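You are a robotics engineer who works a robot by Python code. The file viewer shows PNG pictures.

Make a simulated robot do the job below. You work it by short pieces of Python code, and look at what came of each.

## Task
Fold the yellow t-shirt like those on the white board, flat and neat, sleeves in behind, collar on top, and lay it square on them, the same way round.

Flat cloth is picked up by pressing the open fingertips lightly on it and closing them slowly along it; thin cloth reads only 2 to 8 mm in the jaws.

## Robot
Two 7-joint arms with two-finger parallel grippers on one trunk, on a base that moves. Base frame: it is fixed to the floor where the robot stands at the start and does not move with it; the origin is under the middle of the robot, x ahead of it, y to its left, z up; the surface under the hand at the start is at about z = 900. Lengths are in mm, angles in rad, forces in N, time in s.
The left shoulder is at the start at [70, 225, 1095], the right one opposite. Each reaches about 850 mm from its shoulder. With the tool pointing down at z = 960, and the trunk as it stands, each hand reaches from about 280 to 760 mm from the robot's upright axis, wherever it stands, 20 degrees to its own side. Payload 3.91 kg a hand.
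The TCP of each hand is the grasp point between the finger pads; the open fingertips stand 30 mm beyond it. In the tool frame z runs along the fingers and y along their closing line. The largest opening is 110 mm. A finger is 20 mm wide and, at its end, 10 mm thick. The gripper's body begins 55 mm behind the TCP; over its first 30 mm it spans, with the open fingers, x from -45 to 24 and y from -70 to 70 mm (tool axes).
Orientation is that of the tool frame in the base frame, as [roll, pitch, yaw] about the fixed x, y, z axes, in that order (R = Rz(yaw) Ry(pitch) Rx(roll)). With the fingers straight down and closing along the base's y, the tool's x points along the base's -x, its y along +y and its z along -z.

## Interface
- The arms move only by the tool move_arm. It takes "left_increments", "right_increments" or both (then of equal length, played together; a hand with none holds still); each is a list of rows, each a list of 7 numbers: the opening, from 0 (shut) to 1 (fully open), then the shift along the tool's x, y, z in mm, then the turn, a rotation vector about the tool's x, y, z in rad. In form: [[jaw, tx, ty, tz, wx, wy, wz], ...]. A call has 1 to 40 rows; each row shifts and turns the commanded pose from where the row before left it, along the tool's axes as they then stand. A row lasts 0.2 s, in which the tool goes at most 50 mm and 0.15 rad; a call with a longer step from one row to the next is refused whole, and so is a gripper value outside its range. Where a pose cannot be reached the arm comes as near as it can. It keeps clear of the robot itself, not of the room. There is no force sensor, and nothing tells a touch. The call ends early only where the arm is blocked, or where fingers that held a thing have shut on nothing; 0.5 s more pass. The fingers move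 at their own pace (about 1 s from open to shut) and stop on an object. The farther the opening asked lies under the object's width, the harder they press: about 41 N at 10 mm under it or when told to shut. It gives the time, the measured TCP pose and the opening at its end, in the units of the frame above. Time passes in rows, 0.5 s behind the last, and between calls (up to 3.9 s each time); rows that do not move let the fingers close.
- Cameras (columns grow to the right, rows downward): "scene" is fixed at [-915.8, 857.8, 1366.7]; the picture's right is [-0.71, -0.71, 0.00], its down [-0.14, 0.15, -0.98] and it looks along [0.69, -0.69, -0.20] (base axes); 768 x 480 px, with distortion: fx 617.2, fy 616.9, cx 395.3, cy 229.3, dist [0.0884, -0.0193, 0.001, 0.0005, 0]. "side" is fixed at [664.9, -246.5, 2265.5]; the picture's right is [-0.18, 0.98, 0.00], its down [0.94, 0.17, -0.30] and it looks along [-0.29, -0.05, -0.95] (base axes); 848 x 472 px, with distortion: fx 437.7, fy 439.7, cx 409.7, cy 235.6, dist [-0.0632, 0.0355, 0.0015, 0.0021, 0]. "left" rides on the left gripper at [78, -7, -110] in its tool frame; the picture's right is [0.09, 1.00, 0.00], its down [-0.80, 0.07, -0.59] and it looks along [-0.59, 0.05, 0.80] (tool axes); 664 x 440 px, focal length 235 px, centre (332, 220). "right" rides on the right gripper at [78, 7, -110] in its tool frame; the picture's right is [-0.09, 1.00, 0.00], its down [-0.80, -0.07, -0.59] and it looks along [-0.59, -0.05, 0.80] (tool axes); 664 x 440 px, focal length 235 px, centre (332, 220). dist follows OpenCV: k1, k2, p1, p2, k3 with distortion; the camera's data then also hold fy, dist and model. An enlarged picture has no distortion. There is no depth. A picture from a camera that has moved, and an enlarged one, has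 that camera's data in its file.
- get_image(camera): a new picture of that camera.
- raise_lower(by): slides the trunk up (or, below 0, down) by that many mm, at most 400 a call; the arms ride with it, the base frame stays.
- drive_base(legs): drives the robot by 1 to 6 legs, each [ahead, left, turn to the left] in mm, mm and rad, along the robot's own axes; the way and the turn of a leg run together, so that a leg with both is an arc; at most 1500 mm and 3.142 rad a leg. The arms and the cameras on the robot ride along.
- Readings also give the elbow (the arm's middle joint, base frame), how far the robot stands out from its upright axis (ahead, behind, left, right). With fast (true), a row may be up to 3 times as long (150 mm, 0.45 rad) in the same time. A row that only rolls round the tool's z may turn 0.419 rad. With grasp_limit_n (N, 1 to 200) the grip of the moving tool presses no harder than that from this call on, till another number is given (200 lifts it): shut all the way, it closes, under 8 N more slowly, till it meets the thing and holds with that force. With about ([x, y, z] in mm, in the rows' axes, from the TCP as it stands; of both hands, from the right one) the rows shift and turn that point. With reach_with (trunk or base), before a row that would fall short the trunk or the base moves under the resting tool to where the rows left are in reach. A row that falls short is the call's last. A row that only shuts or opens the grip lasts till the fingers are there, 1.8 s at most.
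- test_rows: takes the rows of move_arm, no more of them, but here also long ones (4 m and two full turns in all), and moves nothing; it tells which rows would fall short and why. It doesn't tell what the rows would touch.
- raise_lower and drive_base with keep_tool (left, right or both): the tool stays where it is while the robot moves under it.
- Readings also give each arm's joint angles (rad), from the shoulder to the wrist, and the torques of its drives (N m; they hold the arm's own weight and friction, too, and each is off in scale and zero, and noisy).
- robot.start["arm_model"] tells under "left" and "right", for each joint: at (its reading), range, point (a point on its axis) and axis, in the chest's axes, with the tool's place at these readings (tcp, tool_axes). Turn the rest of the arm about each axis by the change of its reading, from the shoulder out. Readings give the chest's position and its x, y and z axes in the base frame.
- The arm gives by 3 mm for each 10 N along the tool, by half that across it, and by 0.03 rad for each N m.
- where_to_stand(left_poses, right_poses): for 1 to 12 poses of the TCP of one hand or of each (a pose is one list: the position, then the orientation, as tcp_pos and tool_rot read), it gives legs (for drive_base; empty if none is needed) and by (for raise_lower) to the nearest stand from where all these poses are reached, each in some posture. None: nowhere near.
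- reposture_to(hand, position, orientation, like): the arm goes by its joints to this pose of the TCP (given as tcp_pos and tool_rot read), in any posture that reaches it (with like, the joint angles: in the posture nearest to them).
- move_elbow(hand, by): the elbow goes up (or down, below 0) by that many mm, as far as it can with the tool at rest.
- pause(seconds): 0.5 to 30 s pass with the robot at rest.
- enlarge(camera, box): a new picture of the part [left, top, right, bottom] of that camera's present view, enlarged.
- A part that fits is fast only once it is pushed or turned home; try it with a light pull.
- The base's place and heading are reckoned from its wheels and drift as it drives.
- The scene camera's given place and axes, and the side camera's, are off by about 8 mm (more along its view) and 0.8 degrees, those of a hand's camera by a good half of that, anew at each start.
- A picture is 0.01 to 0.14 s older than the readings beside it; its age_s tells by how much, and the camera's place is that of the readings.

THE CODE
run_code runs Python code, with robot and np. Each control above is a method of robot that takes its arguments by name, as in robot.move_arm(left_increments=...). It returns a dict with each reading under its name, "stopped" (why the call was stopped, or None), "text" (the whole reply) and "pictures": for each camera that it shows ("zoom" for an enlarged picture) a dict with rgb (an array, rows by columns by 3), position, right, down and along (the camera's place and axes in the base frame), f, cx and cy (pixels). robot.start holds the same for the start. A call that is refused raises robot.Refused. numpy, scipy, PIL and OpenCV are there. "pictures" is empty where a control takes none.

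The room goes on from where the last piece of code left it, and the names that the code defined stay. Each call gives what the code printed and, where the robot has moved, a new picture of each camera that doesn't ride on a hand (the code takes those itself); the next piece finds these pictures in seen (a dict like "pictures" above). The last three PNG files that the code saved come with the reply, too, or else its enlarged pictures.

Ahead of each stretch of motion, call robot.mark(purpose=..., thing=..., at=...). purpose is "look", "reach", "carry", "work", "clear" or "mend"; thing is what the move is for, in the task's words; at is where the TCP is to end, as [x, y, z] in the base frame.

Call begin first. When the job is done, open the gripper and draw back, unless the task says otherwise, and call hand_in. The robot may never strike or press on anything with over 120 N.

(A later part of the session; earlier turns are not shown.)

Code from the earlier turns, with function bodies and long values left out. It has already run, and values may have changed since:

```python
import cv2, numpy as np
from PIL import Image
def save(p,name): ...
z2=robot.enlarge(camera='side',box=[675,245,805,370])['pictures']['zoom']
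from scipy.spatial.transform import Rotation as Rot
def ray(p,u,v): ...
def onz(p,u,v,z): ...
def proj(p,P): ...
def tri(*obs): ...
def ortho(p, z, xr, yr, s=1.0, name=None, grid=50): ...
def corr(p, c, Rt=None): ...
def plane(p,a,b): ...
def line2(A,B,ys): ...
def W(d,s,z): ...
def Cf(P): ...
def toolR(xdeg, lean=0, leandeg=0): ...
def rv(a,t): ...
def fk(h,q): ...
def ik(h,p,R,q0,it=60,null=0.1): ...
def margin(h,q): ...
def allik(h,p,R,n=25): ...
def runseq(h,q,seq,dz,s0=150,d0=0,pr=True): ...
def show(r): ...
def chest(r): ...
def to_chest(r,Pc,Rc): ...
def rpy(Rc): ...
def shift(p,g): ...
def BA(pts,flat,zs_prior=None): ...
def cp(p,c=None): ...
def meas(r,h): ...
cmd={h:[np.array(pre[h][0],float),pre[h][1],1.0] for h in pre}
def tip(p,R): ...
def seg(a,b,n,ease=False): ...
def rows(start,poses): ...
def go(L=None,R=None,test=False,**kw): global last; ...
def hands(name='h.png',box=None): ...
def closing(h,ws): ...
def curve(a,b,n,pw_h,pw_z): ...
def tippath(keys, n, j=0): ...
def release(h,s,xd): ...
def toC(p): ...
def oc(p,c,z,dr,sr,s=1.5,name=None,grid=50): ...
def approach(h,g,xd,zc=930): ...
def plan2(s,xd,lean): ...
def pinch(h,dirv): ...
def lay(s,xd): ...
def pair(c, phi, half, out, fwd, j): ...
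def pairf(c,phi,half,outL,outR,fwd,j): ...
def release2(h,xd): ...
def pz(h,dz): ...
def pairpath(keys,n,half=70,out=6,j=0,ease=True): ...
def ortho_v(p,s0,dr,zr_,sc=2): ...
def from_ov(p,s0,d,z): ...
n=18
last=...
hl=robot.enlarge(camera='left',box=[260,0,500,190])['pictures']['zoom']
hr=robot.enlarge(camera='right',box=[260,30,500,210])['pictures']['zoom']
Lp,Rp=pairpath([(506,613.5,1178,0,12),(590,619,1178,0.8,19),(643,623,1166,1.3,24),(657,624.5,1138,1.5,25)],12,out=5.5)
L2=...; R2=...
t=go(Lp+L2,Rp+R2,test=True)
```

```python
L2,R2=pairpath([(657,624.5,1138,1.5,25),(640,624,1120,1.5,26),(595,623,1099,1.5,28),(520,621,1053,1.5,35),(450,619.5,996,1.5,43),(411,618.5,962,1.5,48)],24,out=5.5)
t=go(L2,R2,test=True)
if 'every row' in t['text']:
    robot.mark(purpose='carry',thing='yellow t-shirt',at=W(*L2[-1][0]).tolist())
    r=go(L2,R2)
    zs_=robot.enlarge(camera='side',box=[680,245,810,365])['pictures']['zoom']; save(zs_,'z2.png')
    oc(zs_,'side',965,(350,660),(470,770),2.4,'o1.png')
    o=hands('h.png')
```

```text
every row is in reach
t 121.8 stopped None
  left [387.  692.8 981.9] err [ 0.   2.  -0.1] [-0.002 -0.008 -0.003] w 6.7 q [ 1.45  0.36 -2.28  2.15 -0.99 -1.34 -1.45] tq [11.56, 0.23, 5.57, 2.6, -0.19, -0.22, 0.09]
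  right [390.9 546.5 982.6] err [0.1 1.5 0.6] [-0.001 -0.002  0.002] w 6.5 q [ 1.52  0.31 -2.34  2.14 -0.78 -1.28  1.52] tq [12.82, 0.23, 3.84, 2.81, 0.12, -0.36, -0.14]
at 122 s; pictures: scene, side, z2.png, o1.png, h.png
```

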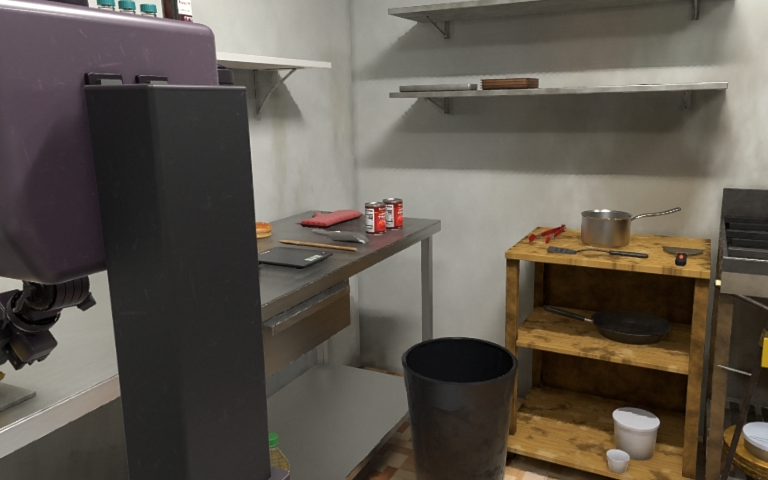

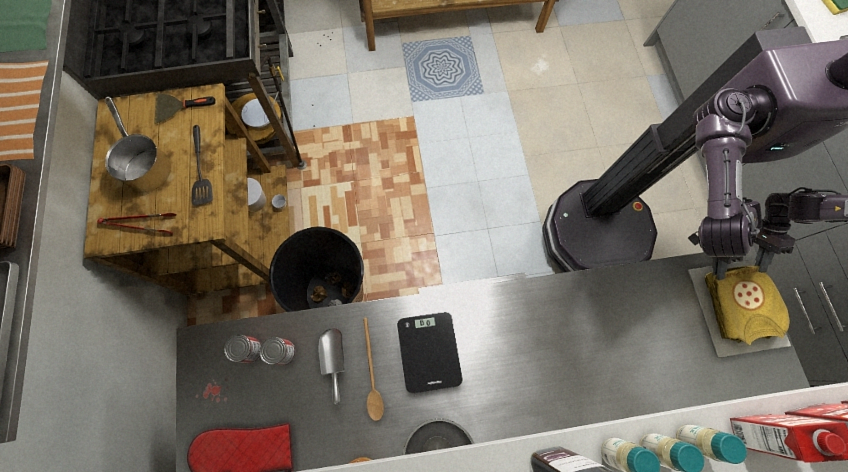

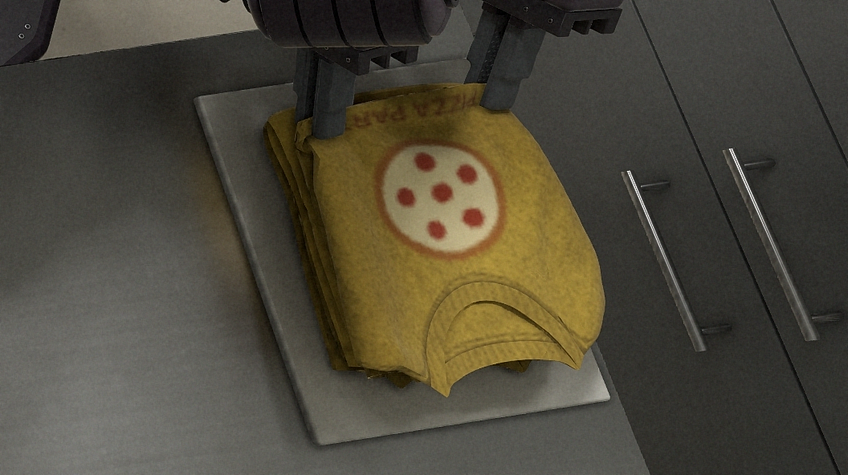

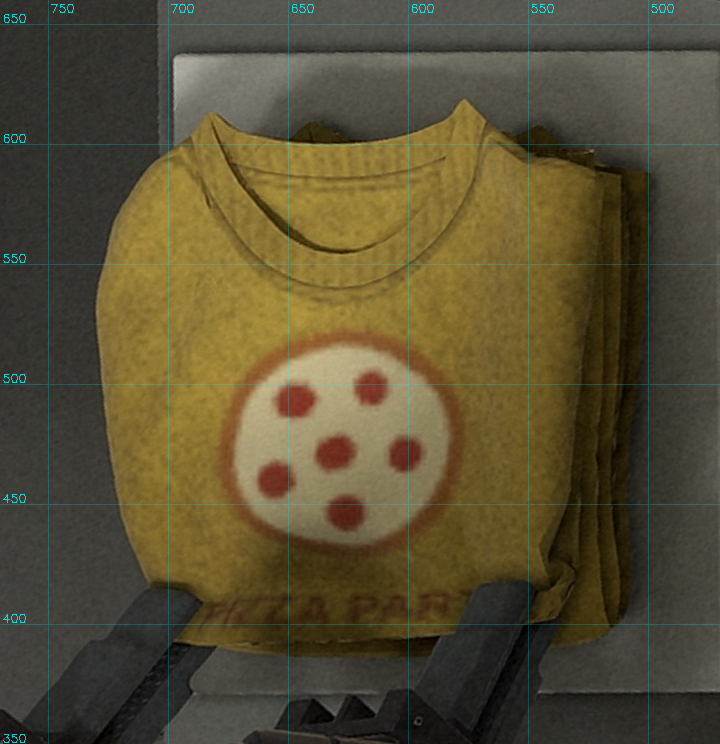

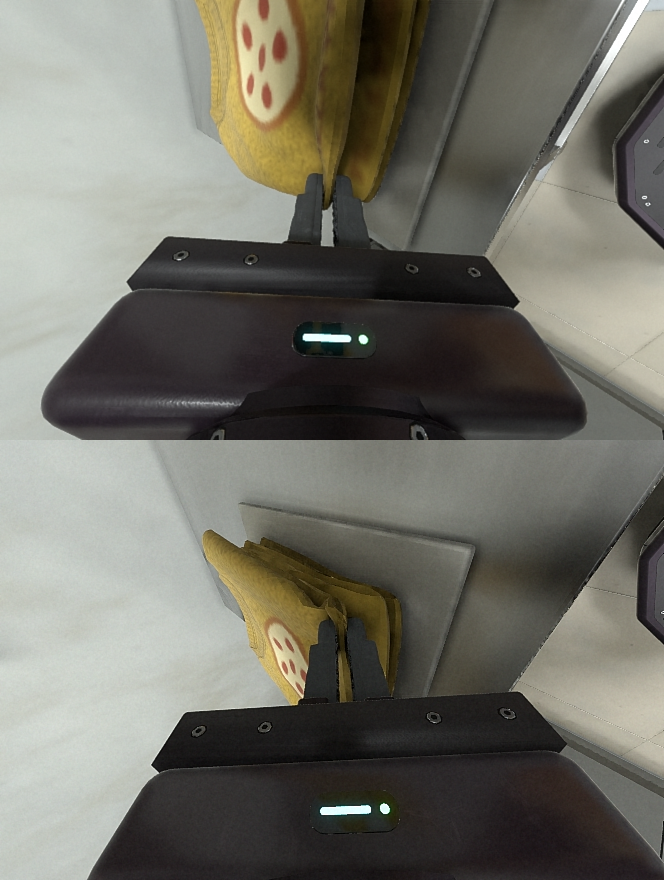

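```python
hl=robot.enlarge(camera='left',box=[170,0,450,220])['pictures']['zoom'];hr=robot.enlarge(camera='right',box=[180,70,420,270])['pictures']['zoom']
save(hl,'z1.png');save(hr,'z2.png')
Ps=toC(cp(zs_,'side'));Pl=toC(cp(o['left'],'left'));Pr=toC(cp(o['right'],'right'))
print('logo',tri((Ps,442,193),(Pl,266,45)))
```

```text
logo (array([470.81078754, 617.11612732, 974.37809372]), [4.7, 4.7])
at 122 s; pictures: z1.png, z2.png
```

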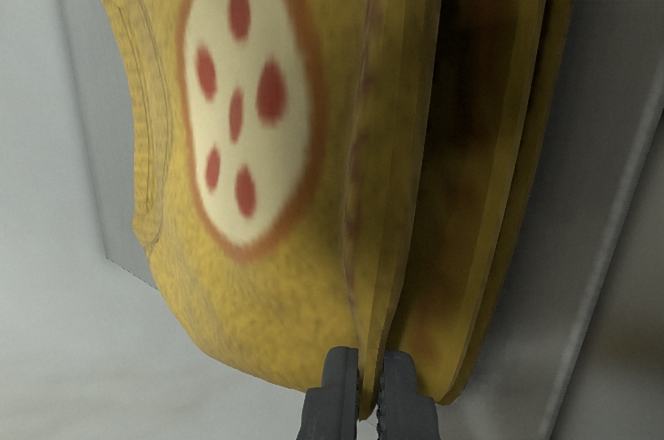

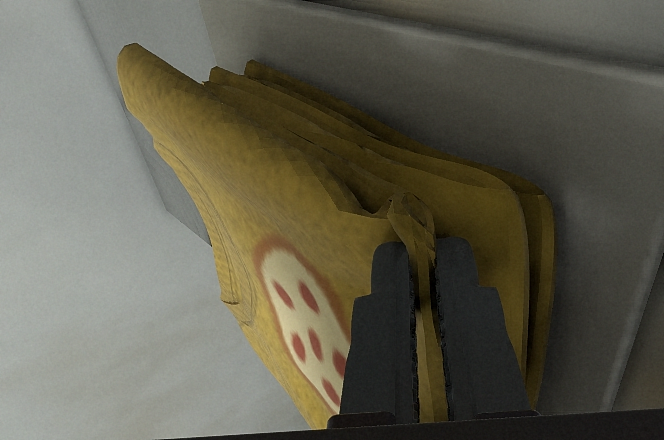

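```python
def release3(h):
    R=cmd[h][1];p=cmd[h][0];up=np.array([np.cos(np.radians(48)),0,np.sin(np.radians(48))]);j=25/110
    P=[[p+[-2.5,0,-0.5],R,0],[p+[-5,0,-1],R,0]];p=P[-1][0]
    P+=[[p+up*1.5,R,j],[p+up*4.5,R,j],[p+up*7.5,R,j],[p+up*9,R,j]];p=P[-1][0]
    P+=[[p+v,R,j] for v in np.array([[-6,0,2],[-14,0,5],[-24,0,9],[-35,0,15],[-46,0,26],[-54,0,42]],float)]
    return P
Lp=release3('left');Rp=release3('right')
t=go(Lp,Rp,test=True)
if 'every row' in t['text']:
    robot.mark(purpose='clear',thing='yellow t-shirt',at=W(*Lp[-1][0]).tolist())
    r=go(Lp,Rp)
    zs_=robot.enlarge(camera='side',box=[680,245,810,365])['pictures']['zoom']; save(zs_,'z2.png')
    oc(zs_,'side',970,(350,660),(470,770),2.4,'o1.png')
    o=hands('h.png',box=[130,0,490,240])
```

```text
every row is in reach
t 125.4 stopped None
  left [ 333.   691.6 1029.4] err [-0.9  0.9 -0.3] [-0.001  0.002 -0.005] w 24.7 q [ 0.91  0.72 -1.71  2.38 -1.08 -1.61 -1.93] tq [9.73, 1.74, 5.27, 4.71, 0.15, -0.45, 0.16]
  right [ 337.8  546.8 1029.6] err [ 0.1  1.7 -0.1] [0.001 0.001 0.002] w 25.3 q [ 1.06  0.65 -1.84  2.36 -1.   -1.53  1.19] tq [10.22, 1.35, 4.61, 4.99, 0.33, -0.67, -0.07]
at 125 s; pictures: scene, side, z2.png, o1.png, h.png
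```

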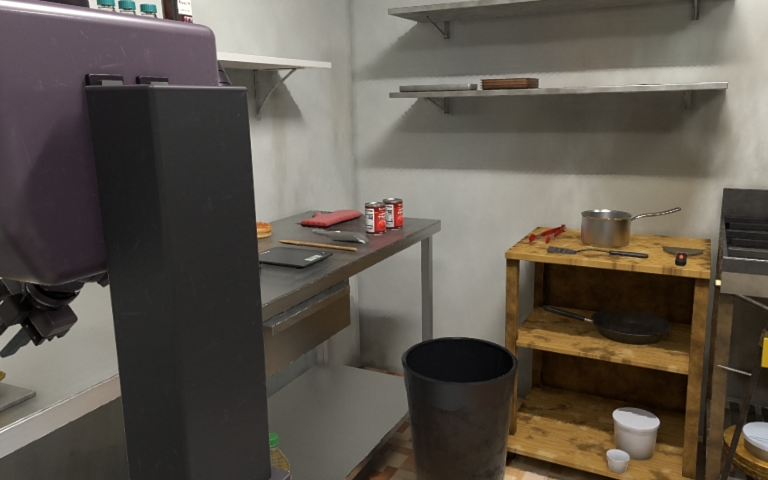

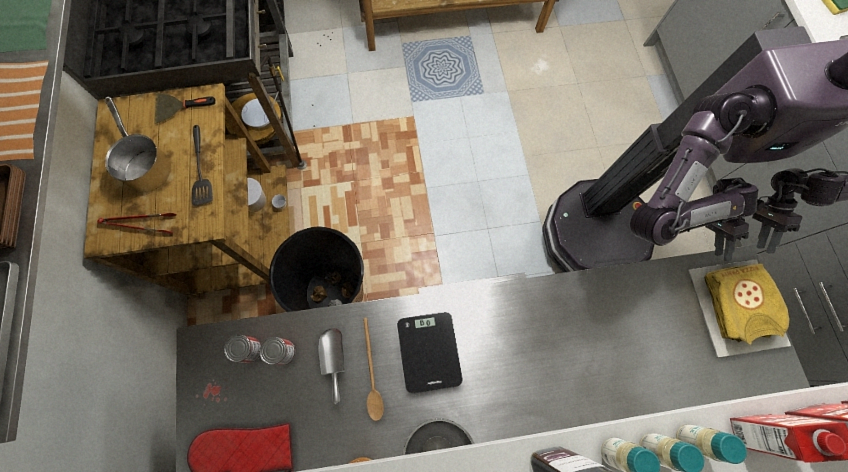

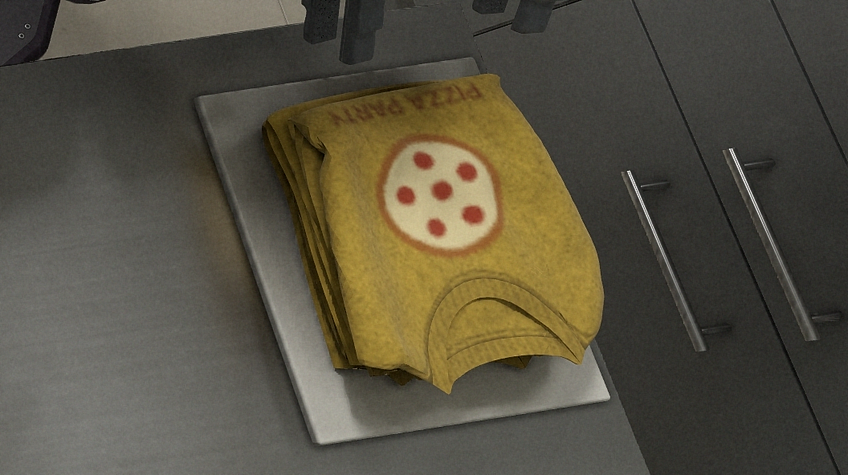

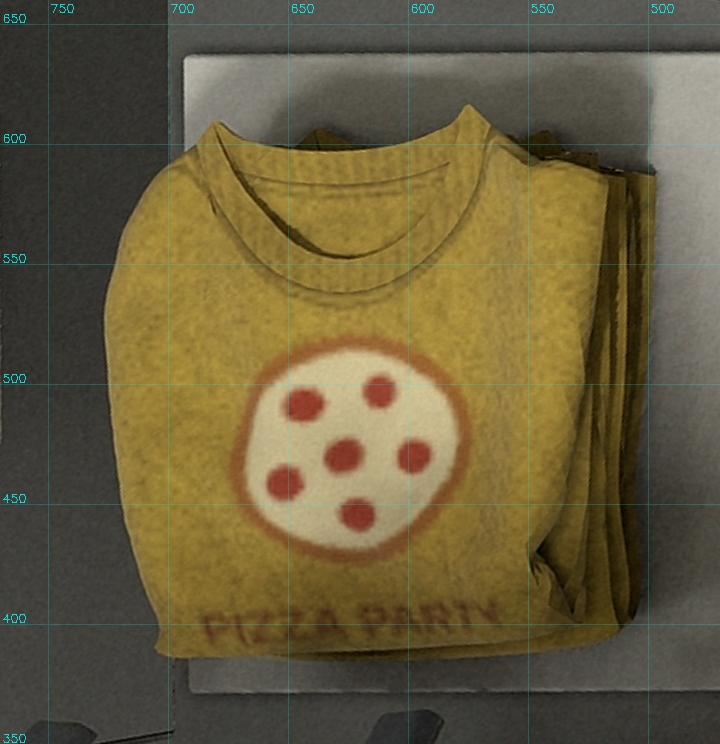

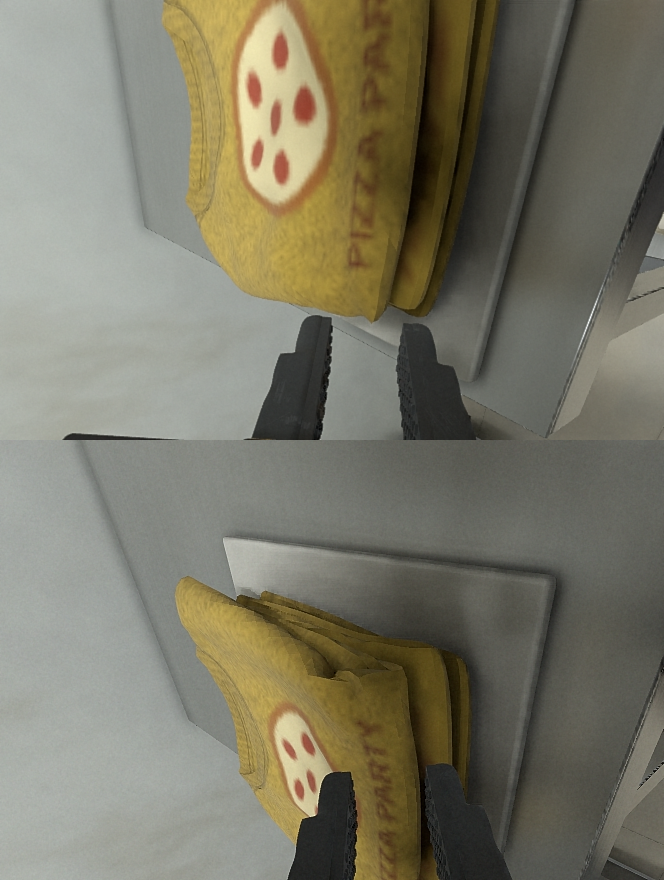

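```python
hl=robot.enlarge(camera='left',box=[190,0,430,190])['pictures']['zoom'];hr=robot.enlarge(camera='right',box=[200,50,420,250])['pictures']['zoom']
ims=[]
for zz_ in (960,970,980):
    ims.append(np.hstack([oc(p,c,zz_,(370,630),(500,750),1.6) for p,c in ((zs_,'side'),(hl,'left'),(hr,'right'))]))
Image.fromarray(np.vstack(ims)).save('o1.png')
zq=robot.enlarge(camera='scene',box=[0,330,100,420])['pictures']['zoom']; save(zq,'z1.png')
save(hr,'z2.png')
```

```text
at 125 s; pictures: o1.png, z1.png, z2.png
```

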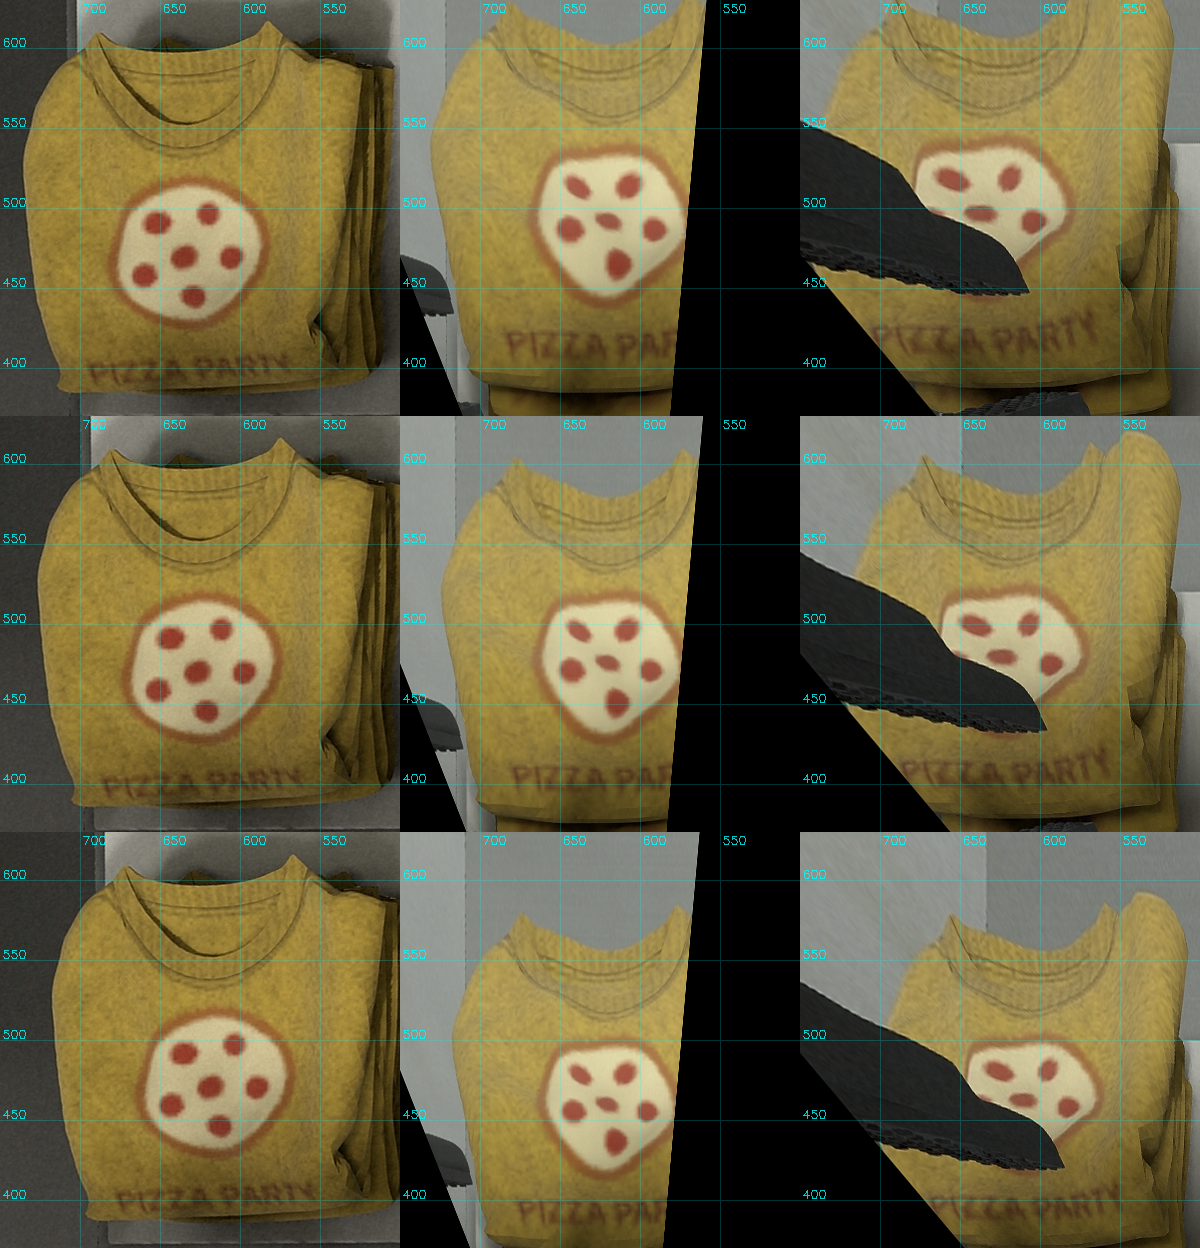

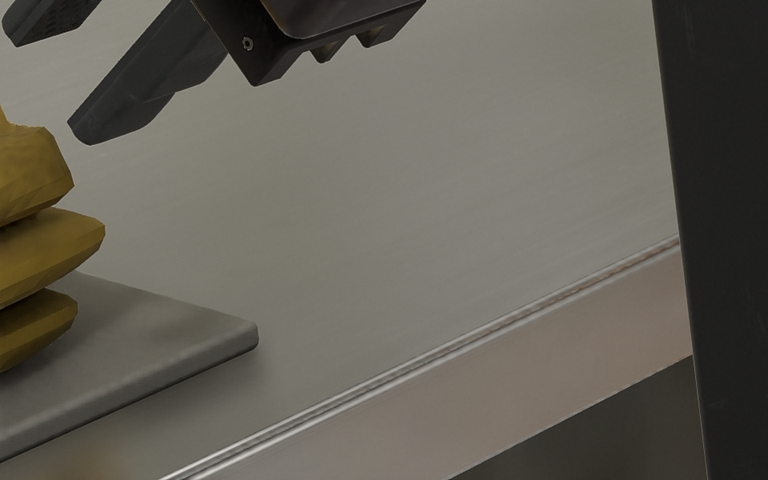

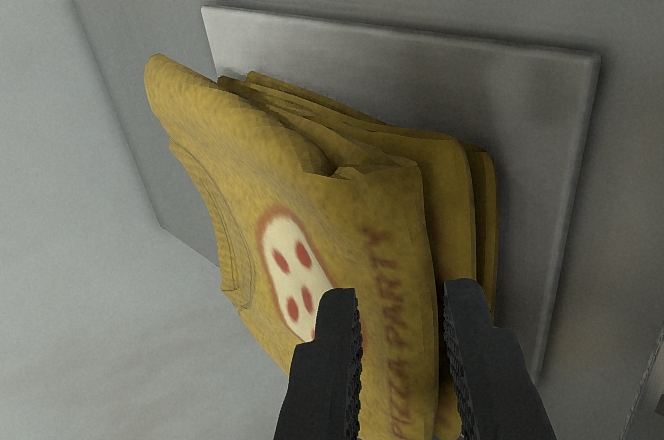

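```python
Ps=toC(cp(zs_,'side'));Pl=toC(cp(hl,'left'));Pr=toC(cp(hr,'right'))
print('right shoulder',tri((Ps,366,362),(Pr,150,60)))
print('right fold corner',tri((Ps,296,124),(Pr,410,165)))
# plane sweep between side and left/right views for a height map
zsw=np.arange(945,1000,1.0)
def stack(p,c): return np.array([cv2.GaussianBlur(oc(p,c,z_,(380,620),(510,740),1.0,grid=0).astype(np.float32),(0,0),0.8) for z_ in zsw])
Ss=stack(zs_,'side');Sl=stack(hl,'left')
def ncc(a,b,k=21):
    a=a[...,1];b=b[...,1];m=lambda x:cv2.blur(x,(k,k));ma,mb=m(a),m(b)
    return (m(a*b)-ma*mb)/np.sqrt(np.maximum(m(a*a)-ma*ma,1)*np.maximum(m(b*b)-mb*mb,1))
N=np.array([ncc(a,b) for a,b in zip(Ss,Sl)]);Hm=zsw[N.argmax(0)];Cm=N.max(0)
for d in range(600,385,-20): print(d,[int(Hm[620-d,740-s]) if Cm[620-d,740-s]>0.7 else None for s in range(710,550,-20)])
a=robot.enlarge(camera='side',box=[675,245,805,370])['pictures']['zoom']
Image.fromarray(np.vstack([z2['rgb'],a['rgb']])).save('z1.png')
```

```text
right shoulder (array([585.7881609 , 516.48106536, 975.01603908]), [1.6, 1.6])
right fold corner (array([403.51412179, 535.31337708, 961.88139465]), [3.3, 3.3])
600 [958, None, None, 966, 964, 949, None, None]
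580 [961, 969, None, None, None, None, None, None]
560 [None, None, None, None, None, None, 965, None]
540 [None, None, None, 973, 990, 969, None, 967]
520 [None, None, None, 972, 970, 971, 972, None]
500 [None, None, None, None, 971, 971, 971, None]
480 [None, None, 949, 976, 973, None, 971, 978]
460 [None, 999, 980, 978, 990, 974, 972, None]
440 [970, None, 978, 977, 974, 973, 972, None]
420 [None, 991, 963, 973, 971, 970, 966, None]
400 [None, 951, None, None, 974, None, None, None]
at 125 s; pictures: z1.png
```

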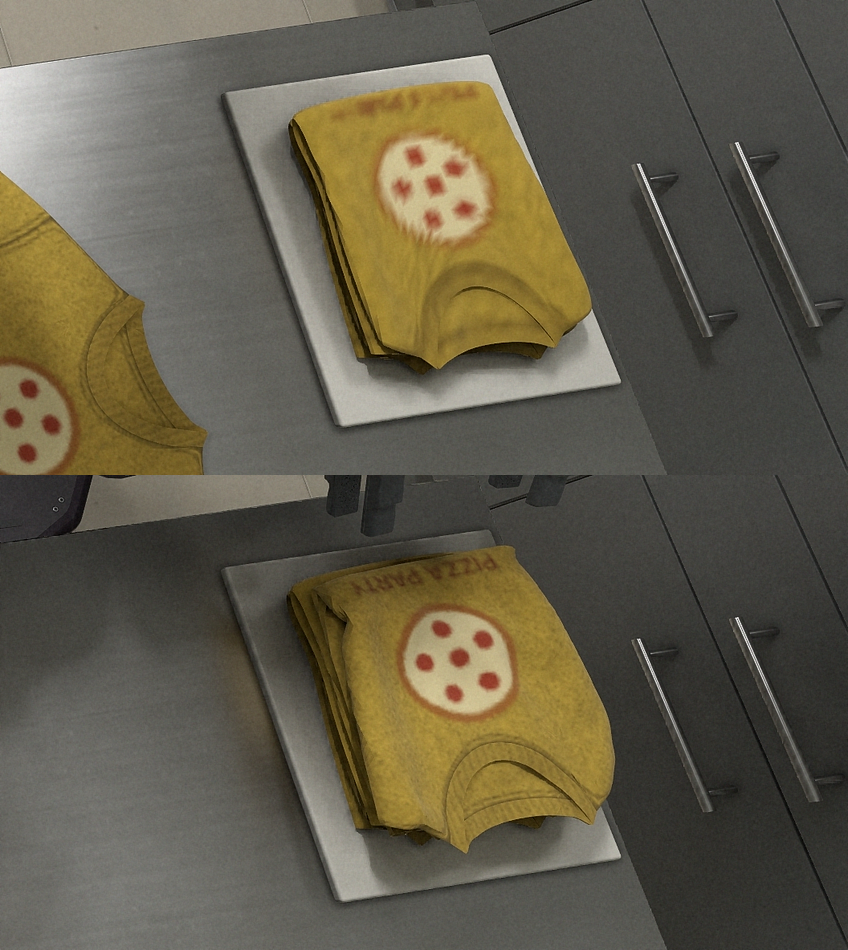

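```python
A,B=pairf((345,619,1120),1.5,110,5.5,5.5,30,1.0)
Lp=seg(cmd['left'],A,7,True);Rp=seg(cmd['right'],B,7,True)
t=go(Lp,Rp,test=True)
if 'every row' in t['text']:
    robot.mark(purpose='clear',thing='yellow t-shirt',at=W(*Lp[-1][0]).tolist())
    r=go(Lp,Rp)
    zs_=robot.enlarge(camera='side',box=[675,245,805,370])['pictures']['zoom']; save(zs_,'z2.png')
    o=hands('h.png',box=[130,0,520,260])
```

```text
left hand would fall short: row 3, 4, 5, 6, 7 (row 3: joint 4, 5 at its end (1 is at the shoulder); short by 5.0 mm and 0.017 rad; the last pose is in reach with the trunk moved by -250.0 mm; with reach_with the robot looks for a place from which the rows are in reach)
right hand would fall short: row 4, 5, 6, 7 (row 4: joint 4, 5 at its end (1 is at the shoulder); short by 14.0 mm and 0.035 rad; the last pose is in reach with the trunk moved by -200.0 mm; with reach_with the robot looks for a place from which the rows are in reach)
at 125 s; pictures: scene, side
```

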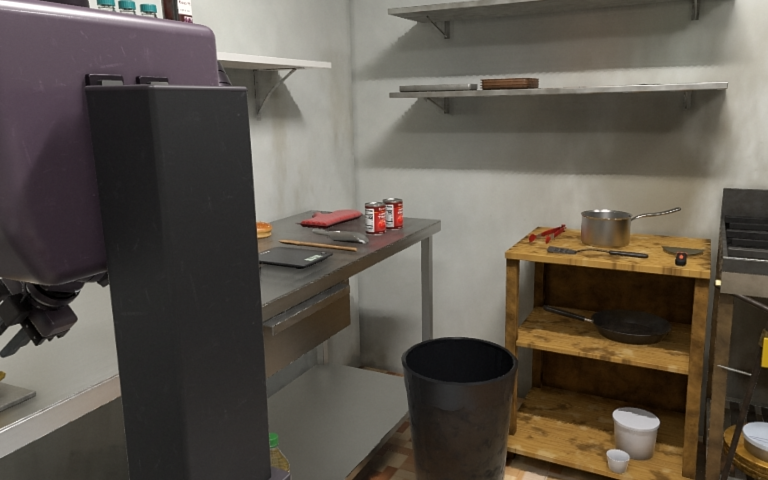

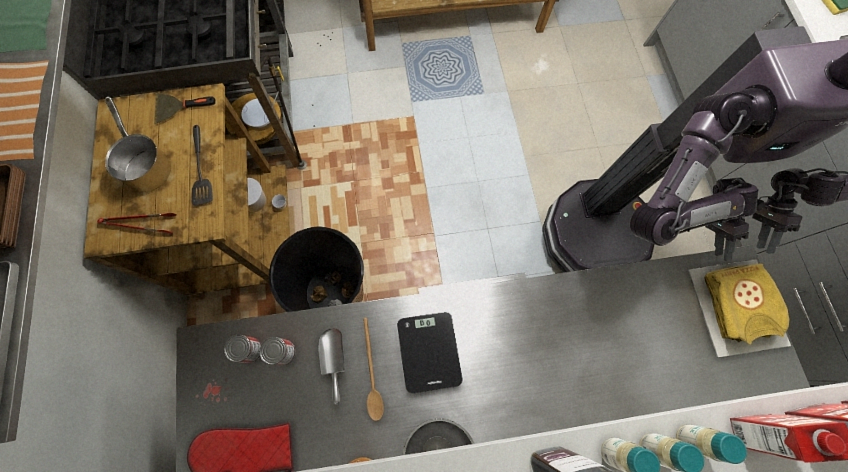

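```python
for c,half,fw in (((395,619,1130),110,45),((420,619,1140),110,45),((430,619,1140),110,30)):
    A,B=pairf(c,1.5,half,5.5,5.5,fw,1.0)
    Lp=seg(cmd['left'],A,7,True);Rp=seg(cmd['right'],B,7,True)
    t=go(Lp,Rp,test=True)
    if 'every row' in t['text']:
        robot.mark(purpose='clear',thing='yellow t-shirt',at=W(*Lp[-1][0]).tolist())
        r=go(Lp,Rp)
        zs_=robot.enlarge(camera='side',box=[675,245,805,370])['pictures']['zoom']; save(zs_,'z2.png')
        o=hands('h.png',box=[130,0,520,260])
        break
```

```text
left hand would fall short: row 4, 5, 6, 7 (row 4: joint 4, 5 at its end (1 is at the shoulder); short by 13.0 mm and 0.0 rad; the last pose is in reach with the trunk moved by -250.0 mm; with reach_with the robot looks for a place from which the rows are in reach)
right hand would fall short: row 5, 6, 7 (row 5: joint 4, 5 at its end (1 is at the shoulder); short by 18.0 mm and 0.0 rad; the last pose is in reach with the trunk moved by 50.0 mm; with reach_with the robot looks for a place from which the rows are in reach)
left hand would fall short: row 4, 5, 6, 7 (row 4: joint 4, 5 at its end (1 is at the shoulder); short by 5.0 mm and 0.0 rad; the last pose is in reach with the trunk moved by 50.0 mm; with reach_with the robot looks for a place from which the rows are in reach)
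right hand would fall short: row 7 (row 7: the arm would meet the robot's body; short by 14.0 mm and 0.0 rad; the last pose is in reach with the trunk moved by 50.0 mm; with reach_with the robot looks for a place from which the rows are in reach)
left hand would fall short: row 4, 5, 6, 7 (row 4: joint 4, 5, 7 at its end (1 is at the shoulder); short by 16.0 mm and 0.035 rad; another posture of the arm reaches the last pose; with reach_with the robot looks for a place from which the rows are in reach)
at 125 s; pictures: scene, side
```

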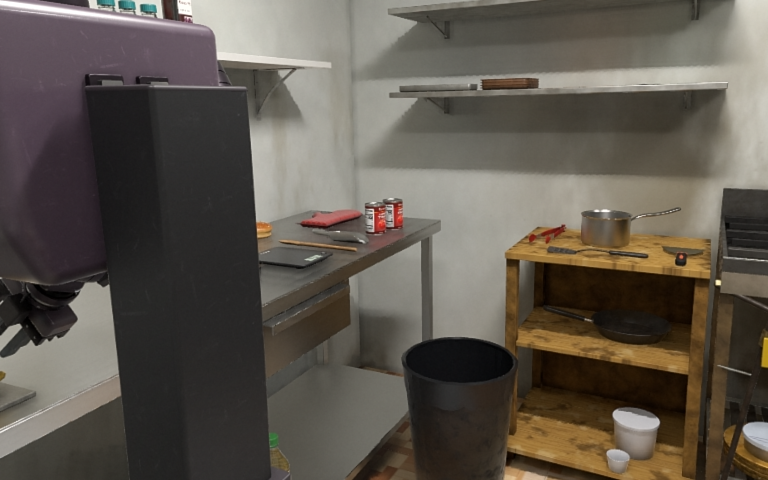

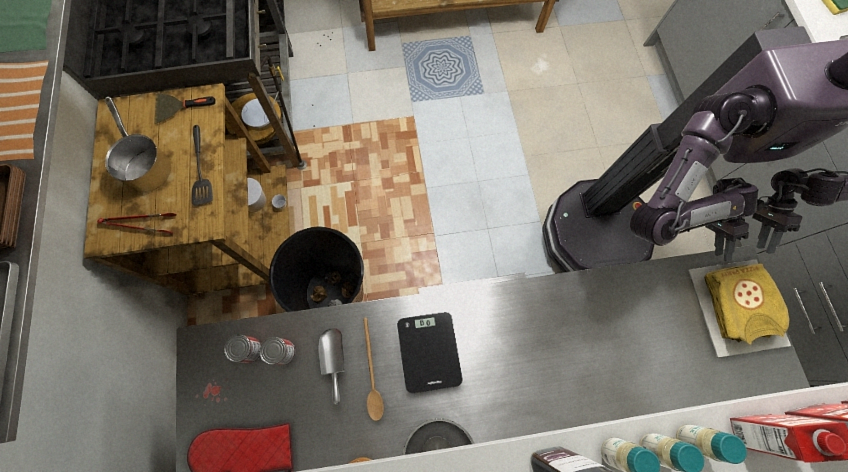

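```python
Lp=seg(cmd['left'],[cmd['left'][0]+[0,0,18],cmd['left'][1],1.0],4);Rp=seg(cmd['right'],[cmd['right'][0]+[0,0,18],cmd['right'][1],1.0],4)
t=go(Lp,Rp,test=True)
if 'every row' in t['text']:
    robot.mark(purpose='clear',thing='yellow t-shirt',at=W(cmd['left'][0][0]-150,cmd['left'][0][1],1047).tolist())
    r=go(Lp,Rp)
    r=robot.drive_base(legs=[[-150,0,0]]);show(r);last=r
    zs_=robot.enlarge(camera='side',box=[675,245,805,370])['pictures']['zoom']; save(zs_,'z2.png')
    o=hands('h.png',box=[100,0,420,260])
```

```text
every row is in reach
t 127.0 stopped None
  left [ 333.3  692.3 1047.7] err [-0.7  1.5  0. ] [-0.002  0.001 -0.002] w 109.6 q [ 0.83  0.77 -1.6   2.43 -1.01 -1.61 -2.08] tq [8.76, 1.1, 4.98, 5.0, 0.34, -0.55, 0.16]
  right [ 337.7  546.1 1047.8] err [-0.   1.   0.1] [-0.003 -0.002 -0.001] w 110.0 q [ 0.95  0.72 -1.7   2.41 -0.95 -1.55  1.02] tq [9.82, 0.97, 4.3, 5.45, 0.43, -0.74, -0.11]
t 129.0 stopped None
left dsz [ 183.1  693.8 1047.7] w 109.6 q [ 0.83  0.77 -1.6   2.43 -1.01 -1.61 -2.08] tq [9.1, 1.14, 5.51, 4.76, 0.26, -0.4, 0.14]
right dsz [ 188.4  548.5 1047.9] w 110.0 q [ 0.95  0.72 -1.7   2.41 -0.95 -1.55  1.01] tq [9.98, 0.76, 4.9, 5.06, 0.4, -0.59, -0.09]
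base [-333.7, 535.6, 0.316] chest [-331.1, 537.3, 1374.2]
at 129 s; pictures: scene, side, z2.png, h.png
```

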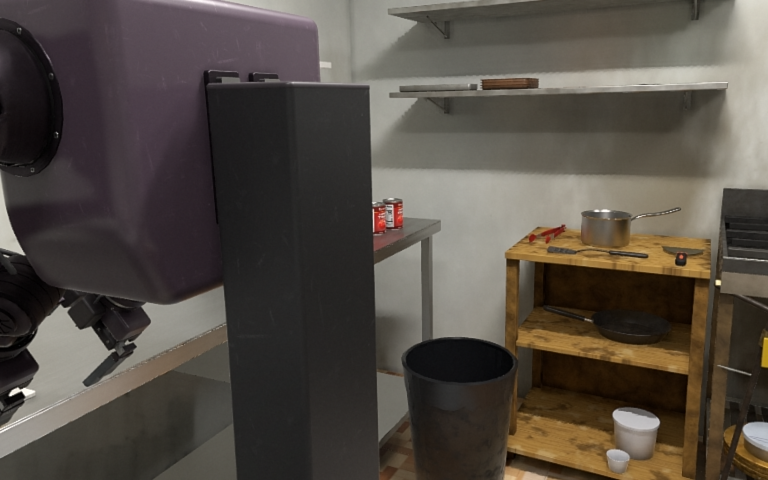

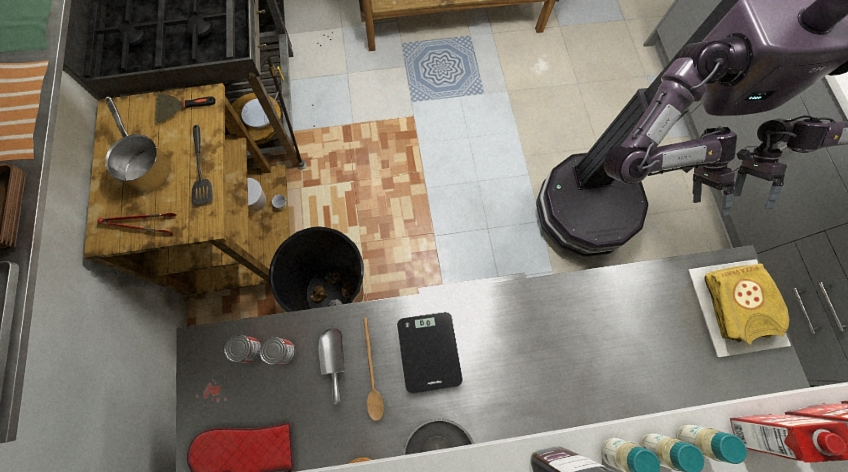

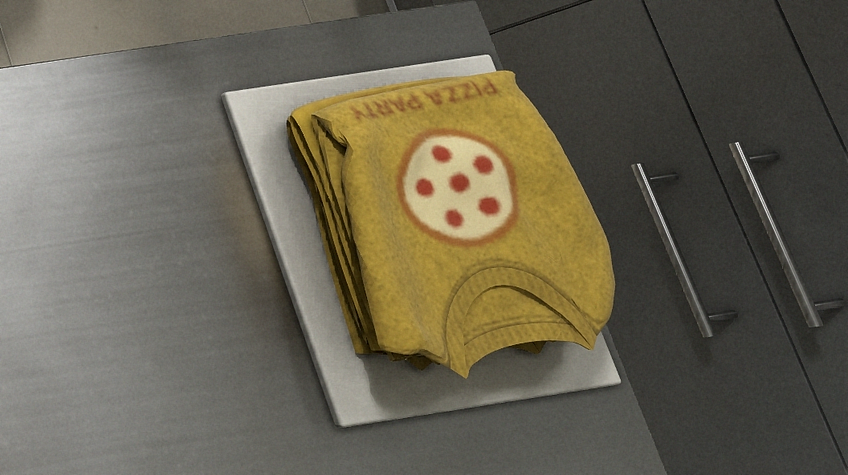

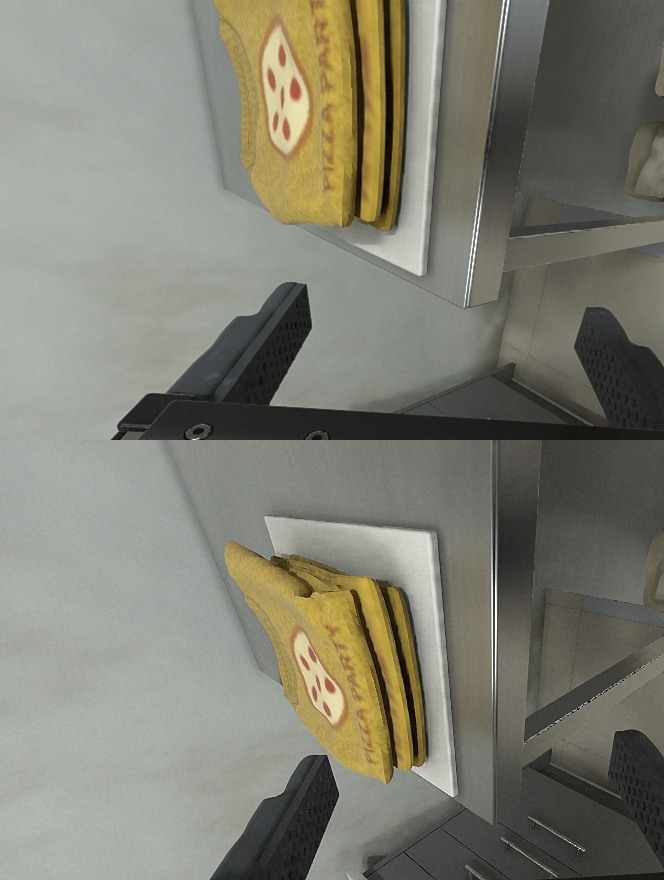

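Request:
hand_in()

```text
Handed in.
```

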